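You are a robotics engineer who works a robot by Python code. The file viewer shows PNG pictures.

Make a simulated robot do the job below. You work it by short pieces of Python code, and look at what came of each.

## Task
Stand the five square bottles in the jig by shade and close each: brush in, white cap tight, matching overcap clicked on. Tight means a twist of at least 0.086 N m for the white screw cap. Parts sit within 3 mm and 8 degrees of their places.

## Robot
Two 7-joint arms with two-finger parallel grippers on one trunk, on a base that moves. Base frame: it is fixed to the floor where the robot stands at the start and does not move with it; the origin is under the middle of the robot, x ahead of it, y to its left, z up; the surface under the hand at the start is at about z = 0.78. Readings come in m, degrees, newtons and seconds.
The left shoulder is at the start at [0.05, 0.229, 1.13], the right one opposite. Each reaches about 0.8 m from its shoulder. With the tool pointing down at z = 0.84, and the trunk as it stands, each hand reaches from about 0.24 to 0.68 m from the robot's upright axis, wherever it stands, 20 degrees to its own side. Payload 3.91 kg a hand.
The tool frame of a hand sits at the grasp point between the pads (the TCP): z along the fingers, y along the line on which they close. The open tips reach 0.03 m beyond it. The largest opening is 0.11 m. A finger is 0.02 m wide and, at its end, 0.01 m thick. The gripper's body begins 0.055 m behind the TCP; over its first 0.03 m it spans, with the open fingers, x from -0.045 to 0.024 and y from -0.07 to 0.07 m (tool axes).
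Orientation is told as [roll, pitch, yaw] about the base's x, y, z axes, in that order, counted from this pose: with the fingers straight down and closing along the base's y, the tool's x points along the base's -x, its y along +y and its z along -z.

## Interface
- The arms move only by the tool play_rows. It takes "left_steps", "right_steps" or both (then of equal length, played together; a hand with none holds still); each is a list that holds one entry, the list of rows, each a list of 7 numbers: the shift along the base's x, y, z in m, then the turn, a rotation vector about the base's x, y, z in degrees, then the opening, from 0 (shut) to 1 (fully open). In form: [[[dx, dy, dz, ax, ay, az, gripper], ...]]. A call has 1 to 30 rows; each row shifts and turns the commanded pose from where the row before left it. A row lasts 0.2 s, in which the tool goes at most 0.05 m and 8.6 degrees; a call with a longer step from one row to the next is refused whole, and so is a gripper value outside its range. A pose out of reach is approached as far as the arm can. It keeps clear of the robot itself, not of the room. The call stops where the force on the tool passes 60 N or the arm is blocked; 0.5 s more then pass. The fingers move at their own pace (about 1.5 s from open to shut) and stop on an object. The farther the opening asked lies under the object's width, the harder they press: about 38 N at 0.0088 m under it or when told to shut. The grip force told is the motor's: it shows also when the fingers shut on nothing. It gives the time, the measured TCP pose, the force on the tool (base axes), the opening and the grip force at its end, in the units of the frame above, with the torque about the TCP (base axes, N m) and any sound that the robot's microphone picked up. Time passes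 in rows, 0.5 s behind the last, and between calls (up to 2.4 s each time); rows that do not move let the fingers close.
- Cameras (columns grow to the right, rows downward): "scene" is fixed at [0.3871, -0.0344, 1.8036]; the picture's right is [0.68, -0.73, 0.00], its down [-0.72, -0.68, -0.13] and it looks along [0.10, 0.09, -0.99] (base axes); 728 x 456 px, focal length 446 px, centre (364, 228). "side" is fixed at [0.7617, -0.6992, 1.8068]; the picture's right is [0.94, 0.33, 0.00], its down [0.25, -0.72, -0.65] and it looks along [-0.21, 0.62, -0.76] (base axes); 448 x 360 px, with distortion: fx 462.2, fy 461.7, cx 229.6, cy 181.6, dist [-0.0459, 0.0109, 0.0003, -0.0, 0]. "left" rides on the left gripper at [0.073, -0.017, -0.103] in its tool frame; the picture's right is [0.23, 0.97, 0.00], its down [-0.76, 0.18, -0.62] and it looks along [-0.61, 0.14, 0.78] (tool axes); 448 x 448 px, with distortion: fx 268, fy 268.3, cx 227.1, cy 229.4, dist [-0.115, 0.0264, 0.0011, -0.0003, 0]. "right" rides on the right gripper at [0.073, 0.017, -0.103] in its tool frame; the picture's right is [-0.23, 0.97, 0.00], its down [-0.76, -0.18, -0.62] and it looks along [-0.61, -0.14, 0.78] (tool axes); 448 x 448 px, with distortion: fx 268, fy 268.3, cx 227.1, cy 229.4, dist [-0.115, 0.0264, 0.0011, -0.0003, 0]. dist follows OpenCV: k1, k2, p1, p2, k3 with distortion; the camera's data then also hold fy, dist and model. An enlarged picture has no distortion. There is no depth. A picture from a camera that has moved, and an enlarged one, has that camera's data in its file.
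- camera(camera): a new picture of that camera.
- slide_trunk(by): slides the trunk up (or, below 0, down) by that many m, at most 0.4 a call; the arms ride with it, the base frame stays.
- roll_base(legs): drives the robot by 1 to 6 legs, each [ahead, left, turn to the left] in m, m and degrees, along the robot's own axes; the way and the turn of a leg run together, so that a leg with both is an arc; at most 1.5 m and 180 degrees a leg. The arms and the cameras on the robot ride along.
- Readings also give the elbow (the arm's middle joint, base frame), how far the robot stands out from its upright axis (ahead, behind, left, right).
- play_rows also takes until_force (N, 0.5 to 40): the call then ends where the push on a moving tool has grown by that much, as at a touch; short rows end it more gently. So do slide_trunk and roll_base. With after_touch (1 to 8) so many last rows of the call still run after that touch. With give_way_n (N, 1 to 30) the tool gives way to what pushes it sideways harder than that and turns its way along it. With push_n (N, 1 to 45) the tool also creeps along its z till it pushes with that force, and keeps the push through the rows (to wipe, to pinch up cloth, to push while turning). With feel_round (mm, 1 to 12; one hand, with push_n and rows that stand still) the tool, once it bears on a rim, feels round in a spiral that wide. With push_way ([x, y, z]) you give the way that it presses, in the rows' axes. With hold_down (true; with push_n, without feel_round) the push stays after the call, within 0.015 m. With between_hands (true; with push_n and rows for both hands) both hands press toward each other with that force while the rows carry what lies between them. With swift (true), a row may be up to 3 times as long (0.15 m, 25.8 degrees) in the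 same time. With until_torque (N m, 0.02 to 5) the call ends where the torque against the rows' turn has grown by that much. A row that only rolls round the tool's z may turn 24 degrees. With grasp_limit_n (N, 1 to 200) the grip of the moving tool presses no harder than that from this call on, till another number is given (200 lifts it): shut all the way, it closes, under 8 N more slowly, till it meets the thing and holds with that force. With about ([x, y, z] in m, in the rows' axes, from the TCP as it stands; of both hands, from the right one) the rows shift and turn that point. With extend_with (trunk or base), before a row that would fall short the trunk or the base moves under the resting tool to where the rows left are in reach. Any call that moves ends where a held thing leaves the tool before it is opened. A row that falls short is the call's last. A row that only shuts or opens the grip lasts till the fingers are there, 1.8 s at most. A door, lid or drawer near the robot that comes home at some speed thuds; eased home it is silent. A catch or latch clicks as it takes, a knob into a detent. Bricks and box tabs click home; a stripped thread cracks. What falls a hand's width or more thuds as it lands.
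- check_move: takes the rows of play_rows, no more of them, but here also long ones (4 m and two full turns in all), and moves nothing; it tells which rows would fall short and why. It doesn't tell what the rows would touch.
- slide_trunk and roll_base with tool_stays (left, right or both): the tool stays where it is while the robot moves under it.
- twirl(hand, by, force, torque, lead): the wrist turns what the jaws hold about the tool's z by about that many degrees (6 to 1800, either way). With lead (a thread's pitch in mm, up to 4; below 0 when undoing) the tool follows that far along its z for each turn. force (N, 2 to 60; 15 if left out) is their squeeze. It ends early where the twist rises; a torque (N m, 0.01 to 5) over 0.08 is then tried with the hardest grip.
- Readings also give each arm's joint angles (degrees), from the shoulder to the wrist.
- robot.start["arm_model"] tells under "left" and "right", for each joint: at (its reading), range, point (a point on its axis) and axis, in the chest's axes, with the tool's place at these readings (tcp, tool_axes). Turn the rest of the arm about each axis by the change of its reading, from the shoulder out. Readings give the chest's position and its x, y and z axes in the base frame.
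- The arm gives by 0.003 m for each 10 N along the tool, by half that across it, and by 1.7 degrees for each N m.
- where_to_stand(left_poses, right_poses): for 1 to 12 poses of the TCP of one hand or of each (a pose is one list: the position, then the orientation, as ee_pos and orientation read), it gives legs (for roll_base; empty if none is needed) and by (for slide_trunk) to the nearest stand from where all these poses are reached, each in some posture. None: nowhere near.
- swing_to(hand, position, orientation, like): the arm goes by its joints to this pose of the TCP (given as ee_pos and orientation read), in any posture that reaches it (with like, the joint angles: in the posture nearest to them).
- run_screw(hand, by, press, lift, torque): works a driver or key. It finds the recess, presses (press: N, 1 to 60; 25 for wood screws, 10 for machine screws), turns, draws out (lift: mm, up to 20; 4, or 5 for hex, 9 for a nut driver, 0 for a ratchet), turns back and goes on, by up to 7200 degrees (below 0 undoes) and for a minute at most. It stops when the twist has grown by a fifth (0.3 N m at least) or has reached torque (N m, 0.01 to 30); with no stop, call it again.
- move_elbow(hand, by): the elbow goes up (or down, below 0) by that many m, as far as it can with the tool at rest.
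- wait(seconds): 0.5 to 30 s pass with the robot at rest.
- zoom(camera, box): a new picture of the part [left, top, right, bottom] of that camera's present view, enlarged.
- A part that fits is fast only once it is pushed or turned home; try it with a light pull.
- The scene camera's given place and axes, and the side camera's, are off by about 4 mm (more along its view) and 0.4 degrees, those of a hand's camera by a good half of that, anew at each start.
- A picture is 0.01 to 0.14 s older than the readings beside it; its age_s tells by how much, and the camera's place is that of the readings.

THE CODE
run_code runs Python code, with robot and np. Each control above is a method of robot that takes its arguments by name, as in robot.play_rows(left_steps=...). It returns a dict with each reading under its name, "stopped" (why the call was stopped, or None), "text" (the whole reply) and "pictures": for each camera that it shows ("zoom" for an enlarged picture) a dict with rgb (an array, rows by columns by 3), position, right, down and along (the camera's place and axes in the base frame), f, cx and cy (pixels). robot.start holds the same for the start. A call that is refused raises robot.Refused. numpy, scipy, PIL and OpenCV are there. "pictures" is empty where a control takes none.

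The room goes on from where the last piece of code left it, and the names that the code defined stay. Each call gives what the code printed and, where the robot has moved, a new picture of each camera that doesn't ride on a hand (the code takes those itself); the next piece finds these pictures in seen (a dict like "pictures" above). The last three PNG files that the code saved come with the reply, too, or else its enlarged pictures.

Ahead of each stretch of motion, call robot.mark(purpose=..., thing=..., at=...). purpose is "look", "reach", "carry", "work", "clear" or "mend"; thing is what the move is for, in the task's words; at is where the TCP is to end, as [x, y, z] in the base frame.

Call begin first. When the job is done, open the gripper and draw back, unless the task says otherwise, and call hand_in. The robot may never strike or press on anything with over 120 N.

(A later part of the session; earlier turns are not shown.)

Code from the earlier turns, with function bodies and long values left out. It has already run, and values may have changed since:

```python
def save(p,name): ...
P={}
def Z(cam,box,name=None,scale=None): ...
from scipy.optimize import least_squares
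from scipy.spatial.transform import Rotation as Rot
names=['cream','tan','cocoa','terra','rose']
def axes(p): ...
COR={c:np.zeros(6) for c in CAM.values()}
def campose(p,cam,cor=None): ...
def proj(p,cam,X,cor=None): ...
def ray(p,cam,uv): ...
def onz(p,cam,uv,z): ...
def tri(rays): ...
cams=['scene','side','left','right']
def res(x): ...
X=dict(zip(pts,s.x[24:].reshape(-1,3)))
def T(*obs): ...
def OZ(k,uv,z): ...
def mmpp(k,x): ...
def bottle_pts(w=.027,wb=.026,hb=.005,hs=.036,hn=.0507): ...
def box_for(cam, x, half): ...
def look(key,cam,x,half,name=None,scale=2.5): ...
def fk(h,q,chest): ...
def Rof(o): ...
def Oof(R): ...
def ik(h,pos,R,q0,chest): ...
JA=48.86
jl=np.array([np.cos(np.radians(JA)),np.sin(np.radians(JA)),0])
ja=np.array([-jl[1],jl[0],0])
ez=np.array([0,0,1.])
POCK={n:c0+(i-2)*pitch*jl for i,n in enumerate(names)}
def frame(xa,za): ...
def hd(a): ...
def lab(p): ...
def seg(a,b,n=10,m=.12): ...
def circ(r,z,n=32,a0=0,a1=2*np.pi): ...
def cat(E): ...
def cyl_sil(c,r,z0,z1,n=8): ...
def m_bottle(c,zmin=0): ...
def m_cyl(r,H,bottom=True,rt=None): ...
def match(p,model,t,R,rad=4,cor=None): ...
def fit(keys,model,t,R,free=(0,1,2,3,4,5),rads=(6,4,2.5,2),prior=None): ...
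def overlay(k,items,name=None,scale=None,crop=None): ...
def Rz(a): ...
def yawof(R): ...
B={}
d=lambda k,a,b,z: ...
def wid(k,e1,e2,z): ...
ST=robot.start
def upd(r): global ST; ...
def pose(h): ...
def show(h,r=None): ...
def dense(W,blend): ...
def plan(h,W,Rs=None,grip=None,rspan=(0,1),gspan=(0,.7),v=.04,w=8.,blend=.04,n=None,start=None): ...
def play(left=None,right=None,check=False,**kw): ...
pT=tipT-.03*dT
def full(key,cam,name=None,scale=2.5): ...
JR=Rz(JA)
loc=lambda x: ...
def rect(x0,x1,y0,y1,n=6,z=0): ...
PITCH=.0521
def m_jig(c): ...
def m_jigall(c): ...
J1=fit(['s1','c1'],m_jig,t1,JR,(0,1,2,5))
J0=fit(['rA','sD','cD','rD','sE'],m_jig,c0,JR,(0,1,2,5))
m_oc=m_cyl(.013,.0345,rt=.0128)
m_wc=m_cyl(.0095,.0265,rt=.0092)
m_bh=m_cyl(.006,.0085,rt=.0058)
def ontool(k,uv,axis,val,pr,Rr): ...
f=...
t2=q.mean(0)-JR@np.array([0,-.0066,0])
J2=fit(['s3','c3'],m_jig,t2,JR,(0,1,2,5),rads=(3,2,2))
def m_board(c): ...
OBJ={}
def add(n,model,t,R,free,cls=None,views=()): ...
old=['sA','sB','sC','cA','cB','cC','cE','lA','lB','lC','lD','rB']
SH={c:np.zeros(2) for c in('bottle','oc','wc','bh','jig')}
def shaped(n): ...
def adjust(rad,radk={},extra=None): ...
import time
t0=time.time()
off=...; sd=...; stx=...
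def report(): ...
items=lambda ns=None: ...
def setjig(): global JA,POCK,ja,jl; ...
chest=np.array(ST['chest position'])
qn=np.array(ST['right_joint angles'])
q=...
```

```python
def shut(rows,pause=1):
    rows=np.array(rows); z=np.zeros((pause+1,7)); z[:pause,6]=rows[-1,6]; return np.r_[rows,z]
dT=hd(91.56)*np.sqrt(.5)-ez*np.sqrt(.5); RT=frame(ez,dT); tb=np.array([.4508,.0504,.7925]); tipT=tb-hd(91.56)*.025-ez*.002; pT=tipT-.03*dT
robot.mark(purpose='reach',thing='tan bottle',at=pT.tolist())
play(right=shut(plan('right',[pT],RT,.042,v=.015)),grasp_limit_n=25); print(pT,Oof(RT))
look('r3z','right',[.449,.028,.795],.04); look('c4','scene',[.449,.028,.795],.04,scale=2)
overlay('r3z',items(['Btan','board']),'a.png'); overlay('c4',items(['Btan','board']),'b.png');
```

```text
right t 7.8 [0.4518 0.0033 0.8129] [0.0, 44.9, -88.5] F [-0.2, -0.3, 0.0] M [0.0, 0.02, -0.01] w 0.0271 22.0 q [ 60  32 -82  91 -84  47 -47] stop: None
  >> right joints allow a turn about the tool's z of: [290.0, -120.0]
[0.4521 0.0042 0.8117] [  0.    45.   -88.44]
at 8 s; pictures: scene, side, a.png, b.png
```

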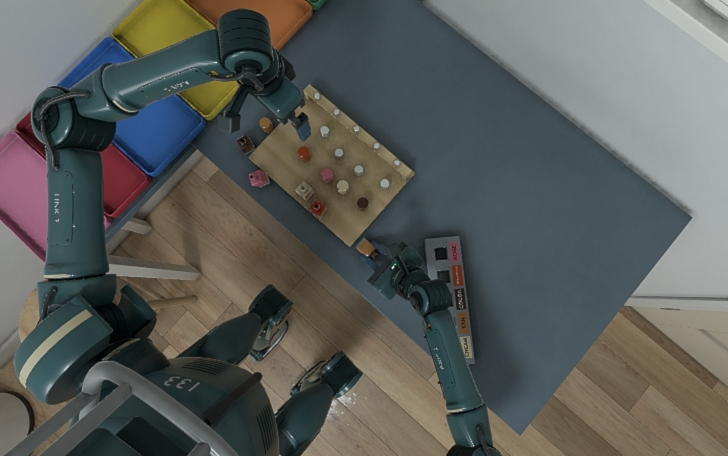

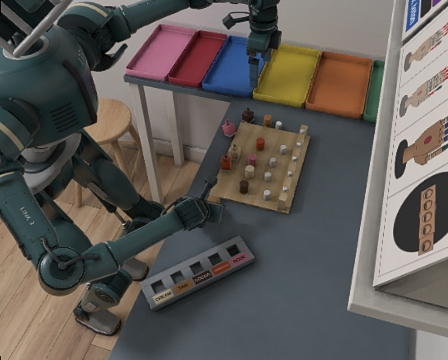

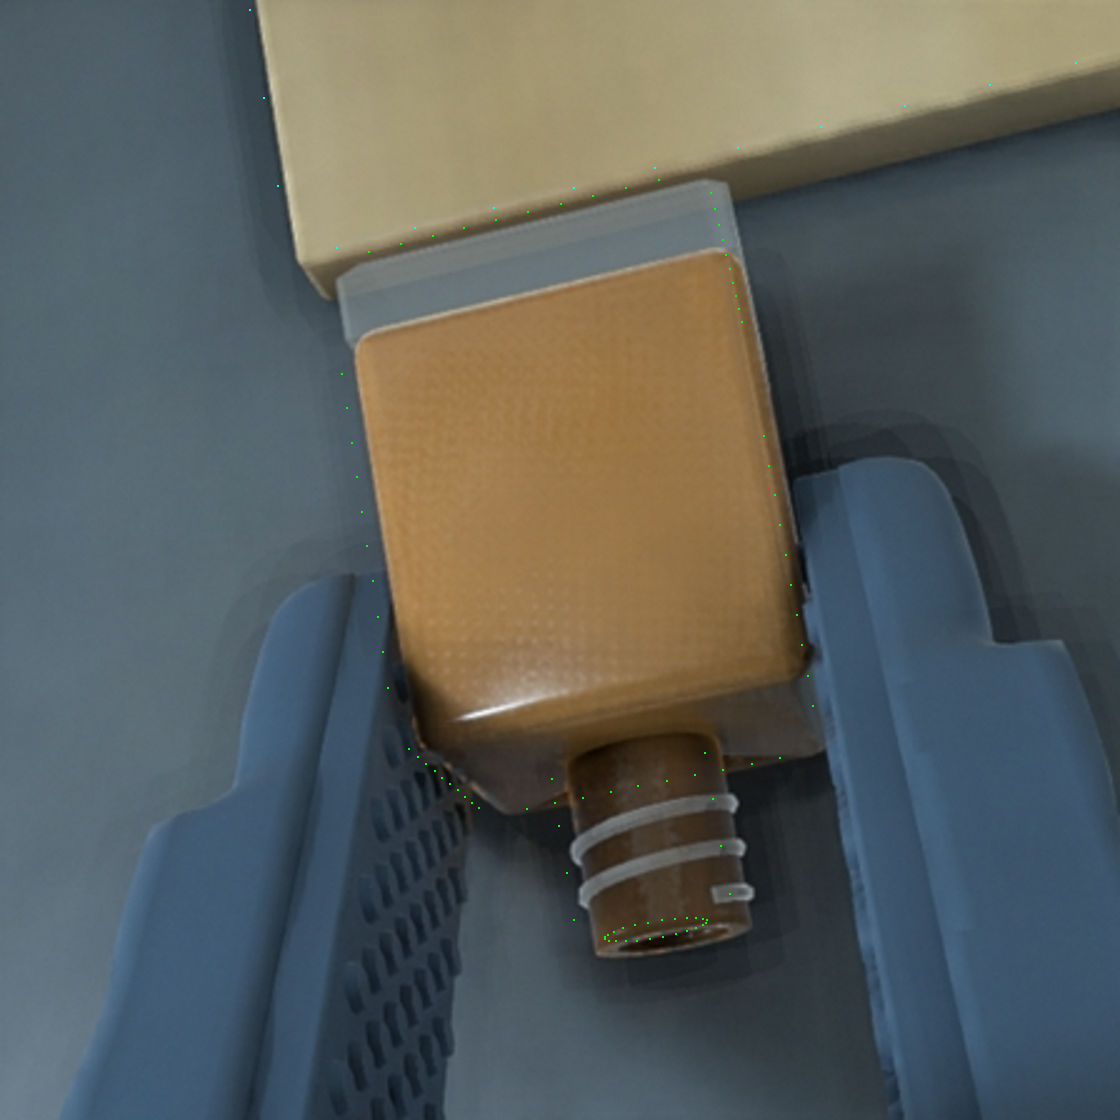

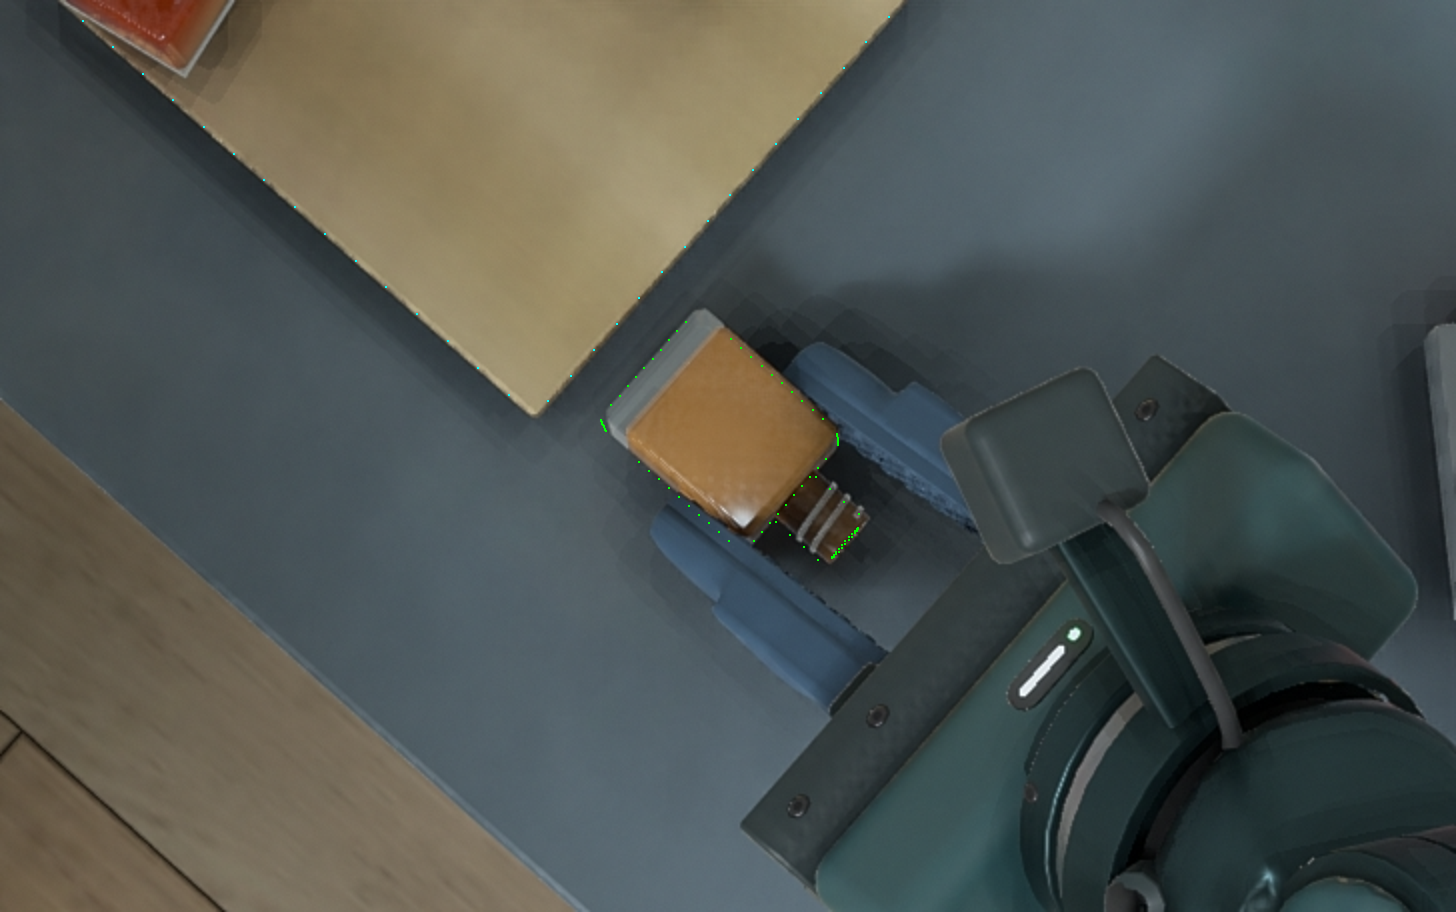

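```python
f=fit(['r3z','c4'],shaped('Btan'),OBJ['Btan']['t']+[.0008,0,0],OBJ['Btan']['R'],rads=(8,5,3,2)); print(f)
pr,Rr=pose('right'); hb=(np.array([.4508,.0504,.7925])-pr)@Rr; hb[1]=0; print(hb,(f[0]-pr)@Rr)
d2=ja*np.sqrt(.5)-ez*np.sqrt(.5); Rq=frame(-ez,d2); print(Rq@Rr.T@(-hd(91.5)))
pq=POCK['tan']+ez*.008-Rq@hb
rows=plan('right',[pr+ez*.075,pq+ez*.07,pq],Rq,rspan=(.08,.88),w=8.3,v=.035,blend=.05); print(len(rows),np.linalg.norm(rows[:,3:6],axis=1).max())
# lowest points of hand and bottle along the way
pts_t=np.array([[x,y,z] for x in(-.045,.024) for y in(-.07,.07) for z in(-.055,)]+[[.095,.017,-.09],[.06,.017,-.085],hb+[.01,0,.01],hb+[-.01,0,.015]])
p,R=pr.copy(),Rr.copy(); low=[]
for r_ in rows: p=p+r_[:3]; R=Rot.from_rotvec(np.radians(r_[3:6])).as_matrix()@R; low.append((p+pts_t@R.T)[:,2].min())
print(np.array(low)); print(play(right=rows,check=True))
```

```text
(array([0.4517, 0.0501, 0.7923]), array([[ 0.9995, -0.0167,  0.027 ],
       [ 0.0269, -0.0079, -0.9996],
       [ 0.017 ,  0.9998, -0.0074]]), 0.5065438199172634)
[0.019  0.     0.0477] [0.0186 0.0012 0.0476]
[-0.0013  0.0012  1.    ]
22 8.062851801818693
[0.7884 0.8129 0.8295 0.8402 0.8457 0.8478 0.8484 0.8489 0.8495 0.8504 0.8515 0.8529 0.854  0.8541 0.8546 0.8557 0.8573 0.8573 0.8509 0.8292 0.8051 0.7952]
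every row is in reach
at 8 s; pictures: scene, side
```

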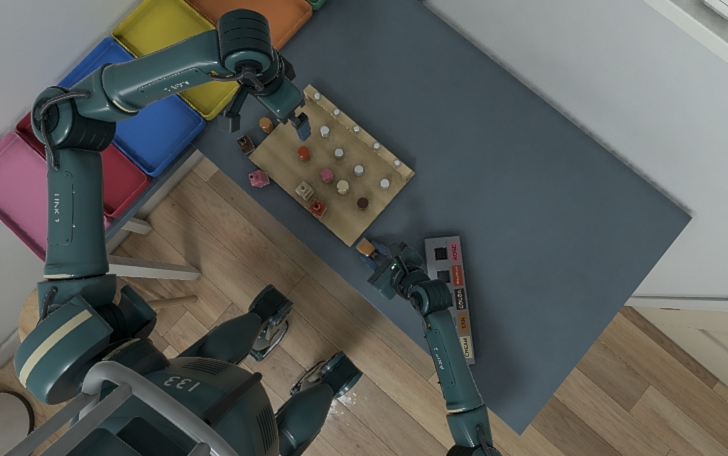

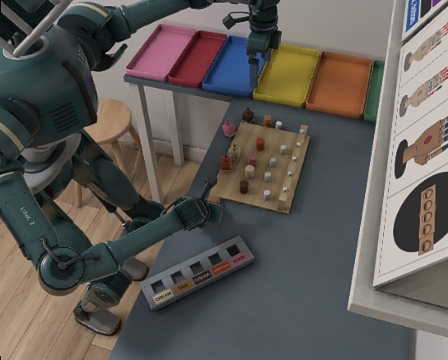

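```python
robot.mark(purpose='carry',thing='tan bottle',at=(pq-ez*.023).tolist())
play(right=rows); print(pq,Oof(Rq),ST['chest position'])
tg=POCK['tan']+ez*.01
look('r5z','right',tg,.04); full('r5','right'); look('c5','scene',tg,.05,scale=2); look('s5','side',tg,.06)
pr,Rr=pose('right'); bt=pr+Rr@hb; it=[(m_jigall,OBJ['J']['t'],OBJ['J']['R']),(shaped('Btan'),bt,OBJ['J']['R'])]
overlay('r5z',it,'a.png');overlay('c5',it,'b.png');overlay('s5',it,'c.png');
```

```text
right t 12.7 [ 0.4715 -0.2296  0.8581] [-0.2, -44.5, 138.7] F [0.2, 0.8, -1.9] M [-0.04, 0.02, 0.01] w 0.0271 21.8 q [ 76  39 -92  60 -54  97  60] stop: None
  >> right joints allow a turn about the tool's z of: [120.0, -240.0]
[ 0.4695 -0.2306  0.8565] [  0.     -45.     138.5335] [0.0013, 0.0003, 1.132]
at 13 s; pictures: scene, side, a.png, b.png, c.png
```

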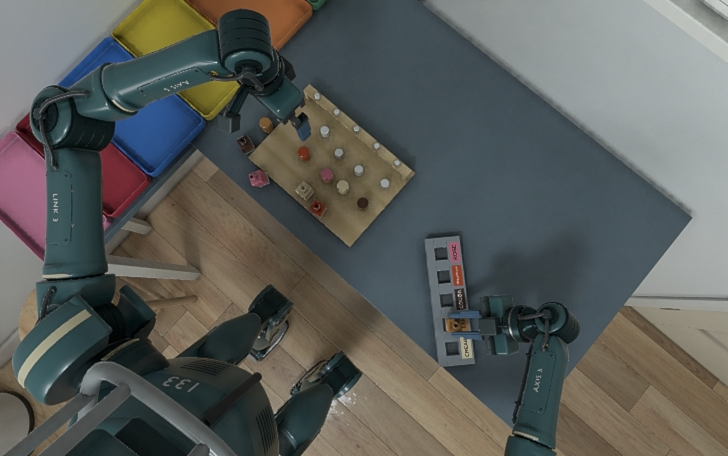

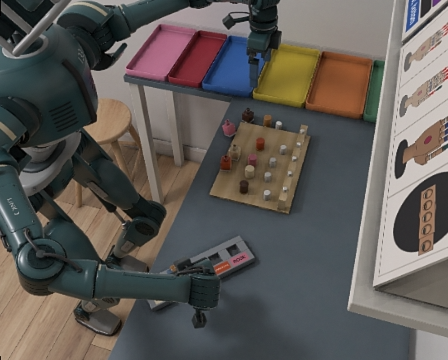

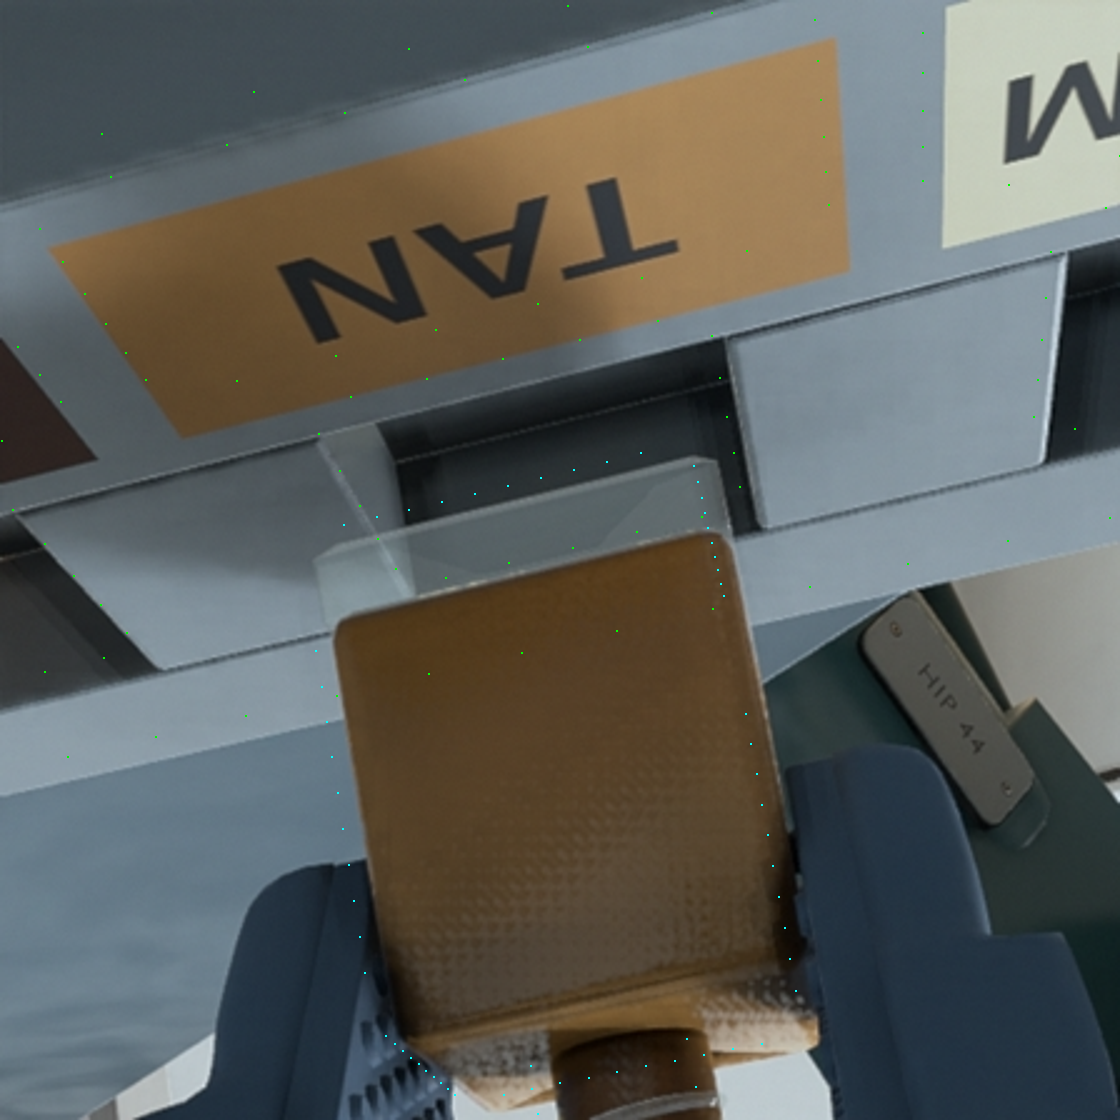

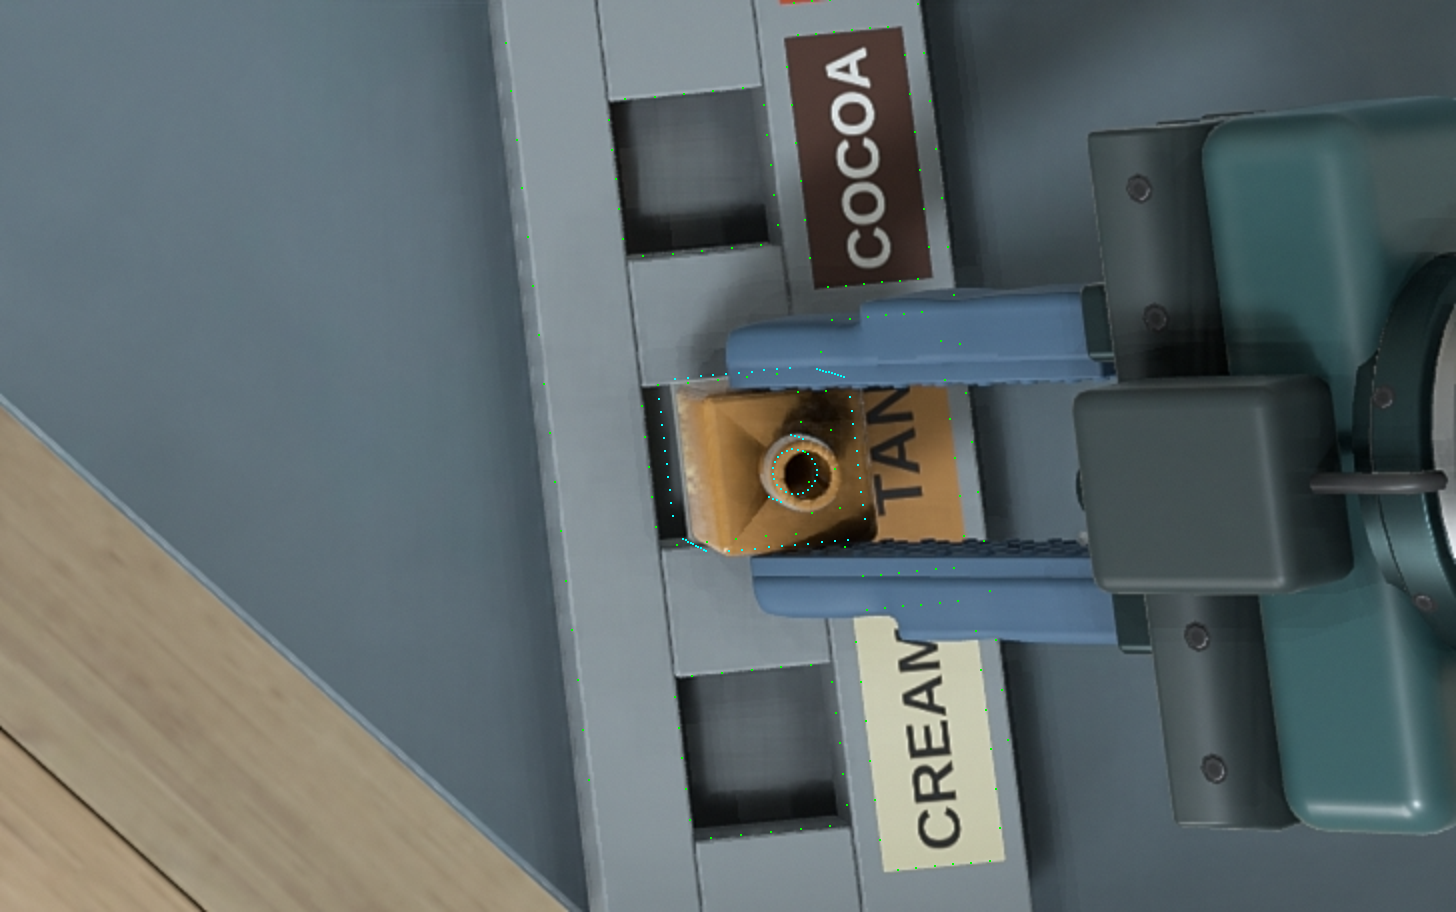

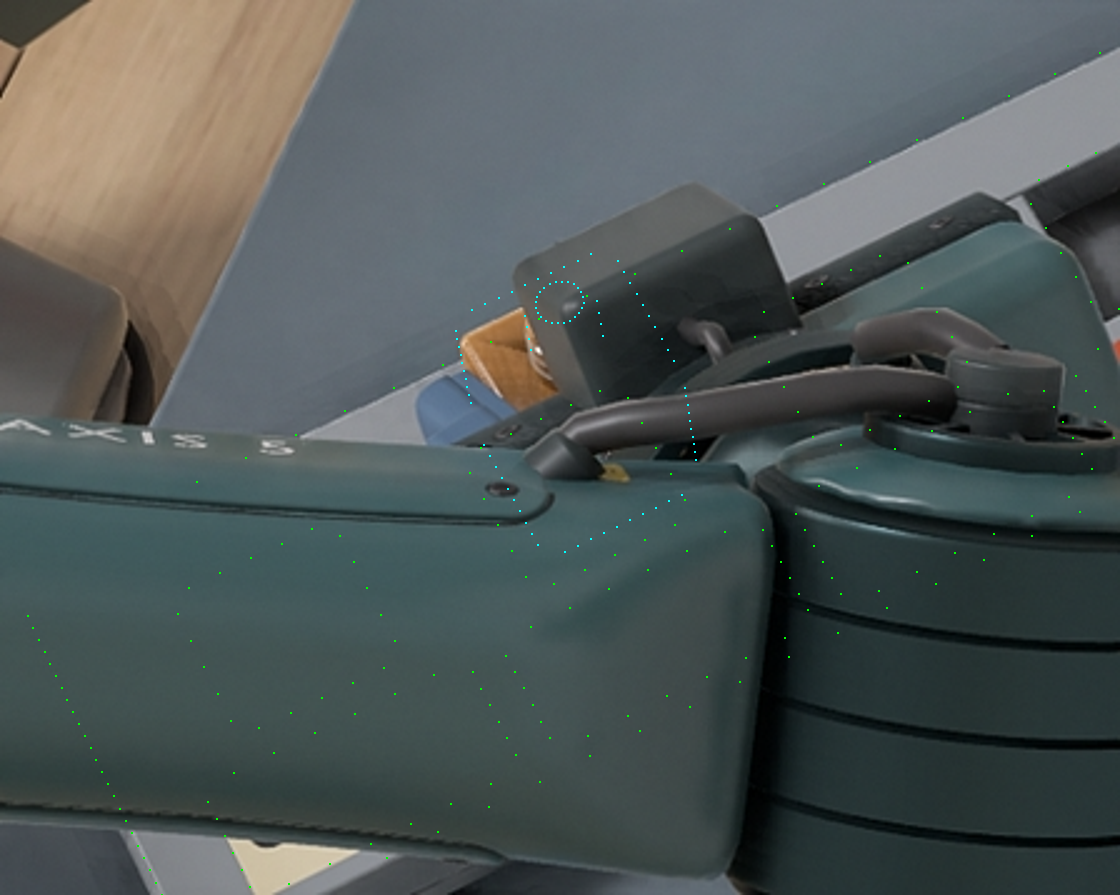

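```python
INIT={}
_match=match
def pnp(k,L,U,t,R,free=(0,1,2)):
    p=P[k]; free=list(free)
    def un(x):
        v=np.zeros(6); v[free]=x; return t+v[:3]*1e-3,Rot.from_rotvec(np.radians(v[3:])).as_matrix()@R
    s=least_squares(lambda x:(proj(p,p['cam'],np.array(L)@un(x)[1].T+un(x)[0])-np.array(U)/p['scale']).ravel(),np.zeros(len(free))); return un(s.x)+(np.abs(s.fun).max(),)
x=-PITCH
f=pnp('r5z',[[x+.02305,-.0415,0],[x-.02305,-.0415,0],[x-.02305,-.0195,0],[x+.02305,-.0195,0]],[(49,248),(836,38),(850,271),(183,438)],OBJ['J']['t'],OBJ['J']['R']); print(f[0]-OBJ['J']['t'],f[2])
f=fit(['r5z','r5'],m_jig,f[0],f[1],rads=(3,2,2)); print(f[0]-OBJ['J']['t'],f[1],f[2])
overlay('r5',[(m_jigall,f[0],f[1])],'a.png')
for k in('r5z','r5'): INIT[('J',k)]=f[:2]
g=fit(['r3z'],m_board,OBJ['board']['t'],OBJ['board']['R'],(0,1),rads=(8,4,2)); print(g[0]-OBJ['board']['t'])
print('bottle',fit(['r5z','c5'],shaped('Btan'),bt,OBJ['J']['R'],rads=(10,6,4,2)),bt)
```

```text
[-0.0016  0.0004  0.0022] 0.38455900423538125
[-0.0014  0.0001  0.0023] [[ 0.6615 -0.7499 -0.0018]
 [ 0.7499  0.6615  0.0031]
 [-0.0011 -0.0034  1.    ]] 0.14190249194396884
[ 0.0006 -0.0009  0.    ]
bottle (array([ 0.4571, -0.2189,  0.8127]), array([[ 0.6837, -0.7298, -0.0002],
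       [ 0.7297,  0.6837,  0.0123],
       [-0.0088, -0.0086,  0.9999]]), 0.663534074434512) [ 0.4567 -0.2163  0.8108]
at 13 s; pictures: a.png
```

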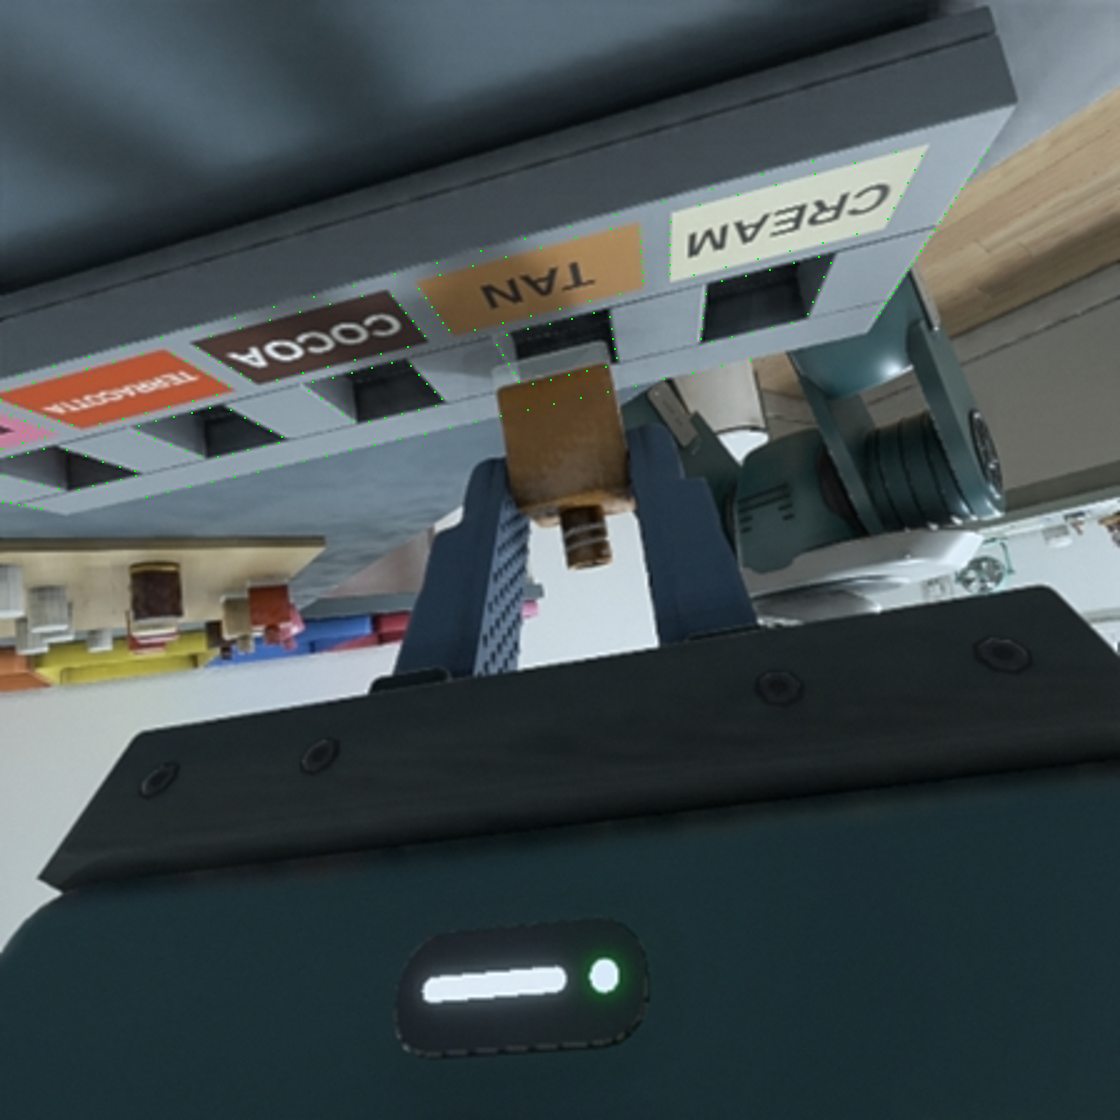

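```python
STN={}
def skey(p): return (p['cam'],tuple(p['position'])+tuple(p['along']))
def campose(p,cam,cor=None):
    c=cor[cam] if cor else COR[cam]+(STN.get(skey(p),0) if 'cam' in p and cam in('left','right') else 0)
    if 'M' not in p: p['M']=axes(p)
    M=p['M']; return p['position']+M@c[:3], M@Rot.from_rotvec(c[3:]).as_matrix()
SSIG=np.array([.35,.35,.35,1.5,1.5,1.5])
def adjust(rad=2,radk={}):
    Ms=[]
    for n,o in OBJ.items():
        for k in o['views']:
            t,R=INIT.pop((n,k),(o['t'],o['R']))
            L,U,N=match(P[k],shaped(n),t,R,radk.get(k,rad))
            if len(L)>3: Ms.append((n,k,L,U,N))
    on=list(OBJ); off={}; i=24
    for n in on: off[n]=i; i+=len(OBJ[n]['free'])
    for c in SH: off['#'+c]=i; i+=2
    sts=sorted({skey(P[k]) for n,k,*_ in Ms if P[k]['cam'] in('left','right')})
    for s_ in sts: off[s_]=i; i+=6
    x=np.zeros(i); x[:24]=np.concatenate([COR[c] for c in cams])*1000
    for s_ in sts: x[off[s_]:off[s_]+6]=STN.get(s_,np.zeros(6))*1000
    def ps(x,n):
        o=OBJ[n]; v=np.zeros(6); v[o['free']]=x[off[n]:off[n]+len(o['free'])]; return o['t']+v[:3]*1e-3,Rot.from_rotvec(v[3:]*.01).as_matrix()@o['R']
    def blk(x,m):
        n,k,L,U,N=m; o=OBJ[n]; p=P[k]; c=p['cam']; j=6*cams.index(c); t,R=ps(x,n)
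        if o['cls']: s=x[off['#'+o['cls']]:][:2]*.01; L=L*[1+s[0],1+s[0],1+s[1]]
        cc={c:(x[j:j+6]+(x[off[skey(p)]:][:6] if c in('left','right') else 0))*1e-3}
        return ((proj(p,c,L@R.T+t,cc)-U)*N).sum(1)
    def pri(x):
        r=[x[6*j:6*j+6]/((1 if c in('scene','side') else .55)*np.array([3,3,5,5,5,5])) for j,c in enumerate(cams)]
        for g in sorted({o.get('zg') for o in OBJ.values()}-{None}):
            z=np.array([OBJ[n]['t'][2]*1000+x[off[n]+2] for n in on if OBJ[n].get('zg')==g]); r.append((z-z.mean())/.05)
        for s_ in sts: r.append(x[off[s_]:][:6]/SSIG)
        for c in SH: r.append((x[off['#'+c]:][:2]*.01+SH[c])/.03)
        r.append(x[24:]*.01); return np.concatenate(r)
    for it_ in range(2):
        rs=[blk(x,m) for m in Ms]; rp=pri(x); st=np.r_[0,np.cumsum([len(r) for r in rs])]; r=np.concatenate(rs); Jm=np.zeros((len(r),len(x))); E=np.eye(len(x))*1e-3
        if it_==0: Jp=np.array([(pri(x+e)-rp)/1e-3 for e in E]).T
        sig=np.zeros(len(r))
        for mi,m in enumerate(Ms):
            n,k=m[:2]; c=P[k]['cam']; dd=list(range(6*cams.index(c),6*cams.index(c)+6))+list(range(off[n],off[n]+len(OBJ[n]['free'])))
            if OBJ[n]['cls']: dd+=[off['#'+OBJ[n]['cls']],off['#'+OBJ[n]['cls']]+1]
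            if c in('left','right'): dd+=list(range(off[skey(P[k])],off[skey(P[k])]+6))
            for j in dd: Jm[st[mi]:st[mi+1],j]=(blk(x+E[j],m)-rs[mi])/1e-3
            sig[st[mi]:st[mi+1]]=np.hypot(.7,(.0001 if OBJ[n]['cls']=='jig' else .0003)*P[k]['f']/np.linalg.norm(OBJ[n]['t']-P[k]['position']))
        dx=np.zeros(len(x))
        for q_ in range(10):
            w=1/(1+((r+Jm@dx)/(sig*.6*(1 if q_>3 or it_ else 10)))**2)/sig**2
            H=(Jm*w[:,None]).T@Jm+Jp.T@Jp; dx=-np.linalg.solve(H,(Jm*w[:,None]).T@r+Jp.T@rp)
        x=x+dx
    new={n:ps(x,n) for n in on}
    for j,c in enumerate(cams): COR[c]=x[6*j:6*j+6]*1e-3
    for n in on: OBJ[n]['t'],OBJ[n]['R']=new[n]
    for c in SH: SH[c]=(1+SH[c])*(1+x[off['#'+c]:][:2]*.01)-1
    for s_ in sts: STN[s_]=x[off[s_]:][:6]*1e-3
    return np.median(np.abs(r+Jm@dx)),np.sqrt(np.diag(np.linalg.inv(H))),off
OBJ['J']['views']|={'r5z','r5','c5'}; OBJ['board']['views']|={'r3z','c4'}; INIT[('board','r3z')]=g[:2]
for _ in range(3): e,sd,off=adjust()
def report(ns=None):
    for j,c in enumerate(cams): print(c,COR[c][:3]*1000,np.degrees(COR[c][3:]),'sd',sd[6*j:6*j+3].round(2))
    print({c:v.round(3).tolist() for c,v in SH.items()})
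    for n in ns or OBJ: o=OBJ[n]; print(n,o['t'],round(yawof(o['R']),2),sd[off[n]:off[n]+3].round(2))
report(['J','board','Btan']); print([(k[0],(v*1000).round(2).tolist()) for k,v in STN.items()]); setjig()
f=fit(['r5z','c5'],shaped('Btan'),[.4575,-.219,.813],OBJ['J']['R'],rads=(8,5,3,2)); print(f)
print('off (along,across,up)',(f[0]-POCK['tan'])@OBJ['J']['R']*1000, 'tool',(f[0]-pr)@Rr)
it=[(m_jigall,OBJ['J']['t'],OBJ['J']['R']),(shaped('Btan'),f[0],f[1])]
overlay('r5z',it,'a.png');overlay('c5',it,'b.png');
```

```text
scene [-1.8433  2.9837  0.2815] [ 0.2053 -0.3706 -0.0391] sd [0.8  0.76 0.59]
side [ 0.3282  0.2238 -0.3826] [-0.0195 -0.243   0.1548] sd [1.12 0.68 0.78]
left [-1.9534  1.0619  2.8516] [-0.0821  0.2868  0.0028] sd [0.56 0.63 0.65]
right [-2.8046  1.4173 -0.2897] [-0.0029 -0.1294  0.1532] sd [0.33 0.41 0.48]
{'bottle': [0.008, -0.029], 'oc': [0.008, -0.049], 'wc': [0.005, -0.077], 'bh': [0.008, -0.015], 'jig': [-0.001, 0.0]}
J [ 0.4886 -0.1785  0.8029] 48.58 [0.29 0.35 0.5 ]
board [0.4288 0.0608 0.7884] 1.95 [0.33 0.34 0.5 ]
Btan [0.4502 0.05   0.7936] 1.57 [0.32 0.34 0.52]
[('left', [-0.09, 0.05, 0.05, -0.43, 1.49, 0.01]), ('right', [0.17, 0.5, -0.06, -0.27, 0.13, 0.92]), ('right', [0.06, 0.34, -0.19, -0.89, -0.06, 0.12]), ('right', [-0.29, -0.16, -0.1, 0.58, -0.87, -0.44]), ('right', [-0.06, -0.61, 0.35, 0.57, 0.12, 0.19])]
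(array([ 0.4581, -0.2186,  0.8116]), array([[ 0.6787, -0.7343, -0.0124],
       [ 0.7343,  0.6788, -0.0021],
       [ 0.01  , -0.0076,  0.9999]]), 0.6075672416818526)
off (along,across,up) [ 1.867  -3.6504  8.6963] tool [0.0202 0.0008 0.0453]
at 13 s; pictures: a.png, b.png
```

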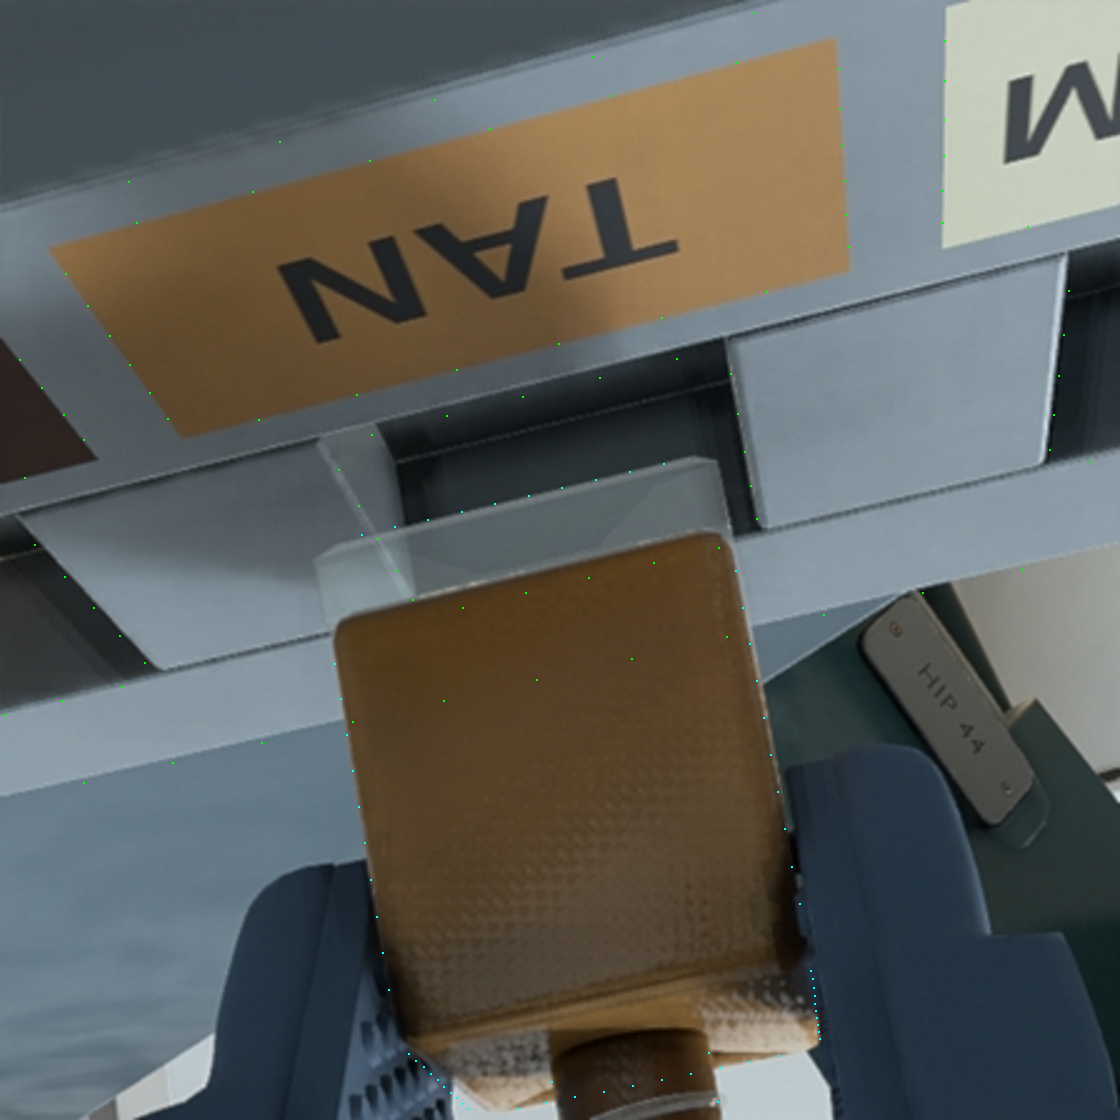

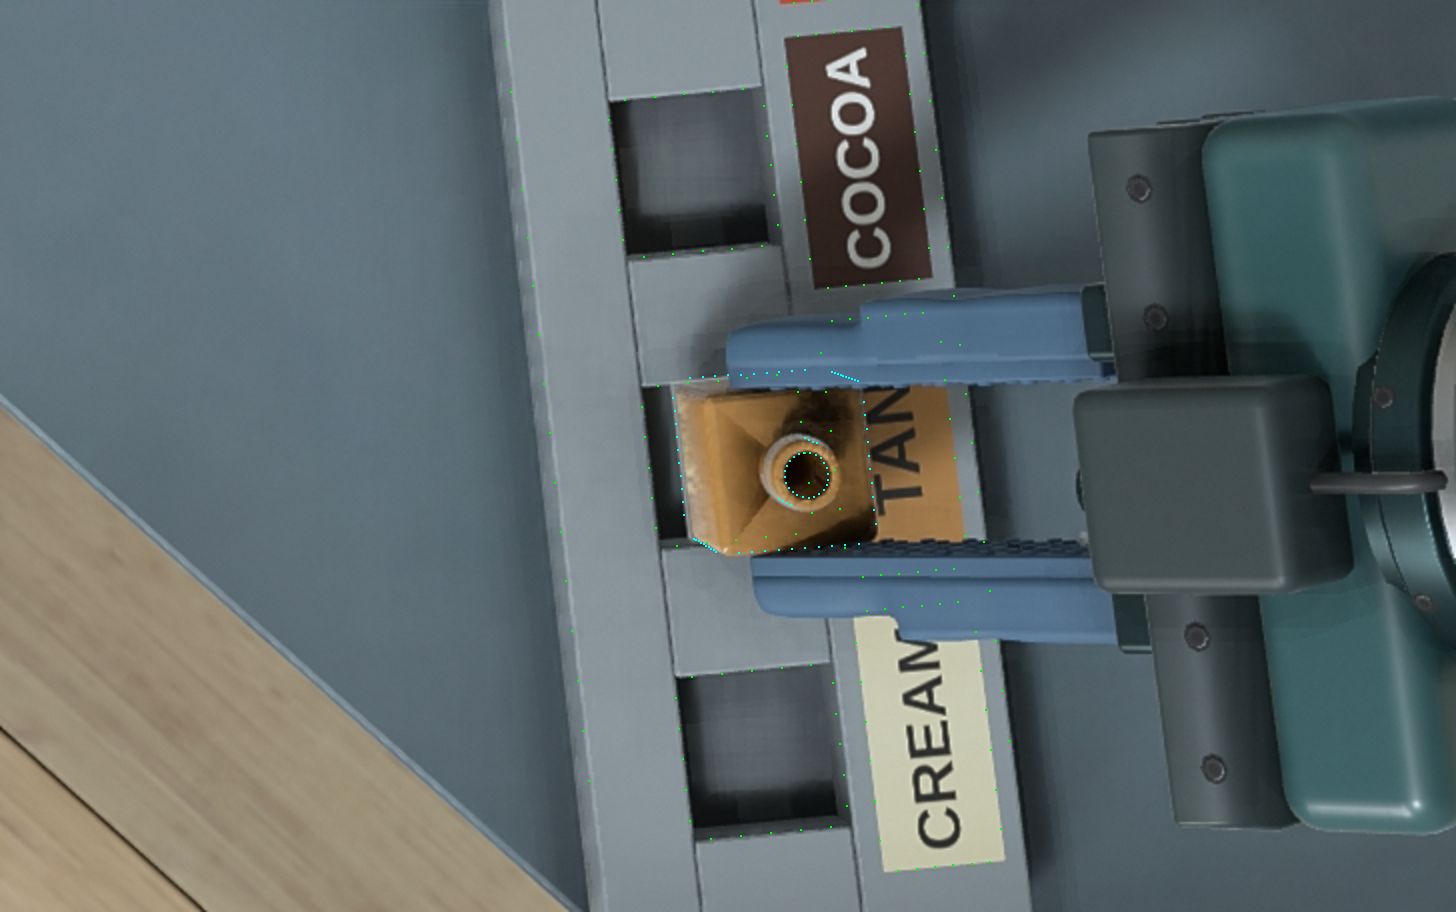

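```python
hb=(f[0]-pr)@Rr
d2=ja*np.sqrt(.5)-ez*np.sqrt(.5); Rq=frame(-ez,d2); pq=POCK['tan']+ez*.002-Rq@hb
play(right=plan('right',[pq],Rq,n=3)); print(pq,Oof(Rq))
def held(h,keys,model,hb,Rb,free=(0,1,2),rads=(6,4,2)):
    pr,Rr=pose(h)
    j=fit([keys[0]],m_jig,OBJ['J']['t'],OBJ['J']['R'],(0,1,2),rads=(10,6,3,2)); dj=j[0]-OBJ['J']['t']
    p=P[keys[0]]; s=STN.get(skey(p),np.zeros(6)).copy(); s[:3]-=p['M'].T@dj; STN[skey(p)]=s
    f=fit(keys,model,pr+Rr@hb,Rb,free,rads=rads); print('station shift',dj*1000,round(j[2],2),'fit',round(f[2],2)); return f
tg=POCK['tan']+ez*.01
look('r6z','right',tg,.05); look('c6','scene',tg,.05,scale=2)
f=held('right',['r6z','c6'],shaped('Btan'),hb,OBJ['J']['R']); pr,Rr=pose('right')
print('off',(f[0]-POCK['tan'])@OBJ['J']['R']*1000,'by readings',(pr+Rr@hb-POCK['tan'])@OBJ['J']['R']*1000)
it=[(m_jigall,OBJ['J']['t'],OBJ['J']['R']),(shaped('Btan'),f[0],f[1])]
overlay('r6z',it,'a.png');overlay('c6',it,'b.png');
```

```text
right t 13.5 [ 0.4666 -0.2303  0.8484] [-0.2, -45.1, 138.7] F [0.1, -0.4, 0.2] M [0.02, -0.04, -0.02] w 0.0271 22.2 q [ 75  39 -93  61 -54  96  60] stop: None
  >> right joints allow a turn about the tool's z of: [120.0, -230.0]
[ 0.4679 -0.2288  0.8512] [ -0.    -45.    138.581]
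station shift [-1.7789  3.6467 -1.7597] 0.17 fit 0.63
off [-0.914   0.1625 -0.5186] by readings [-1.9006  0.047  -0.8195]
at 14 s; pictures: scene, side, a.png, b.png
```

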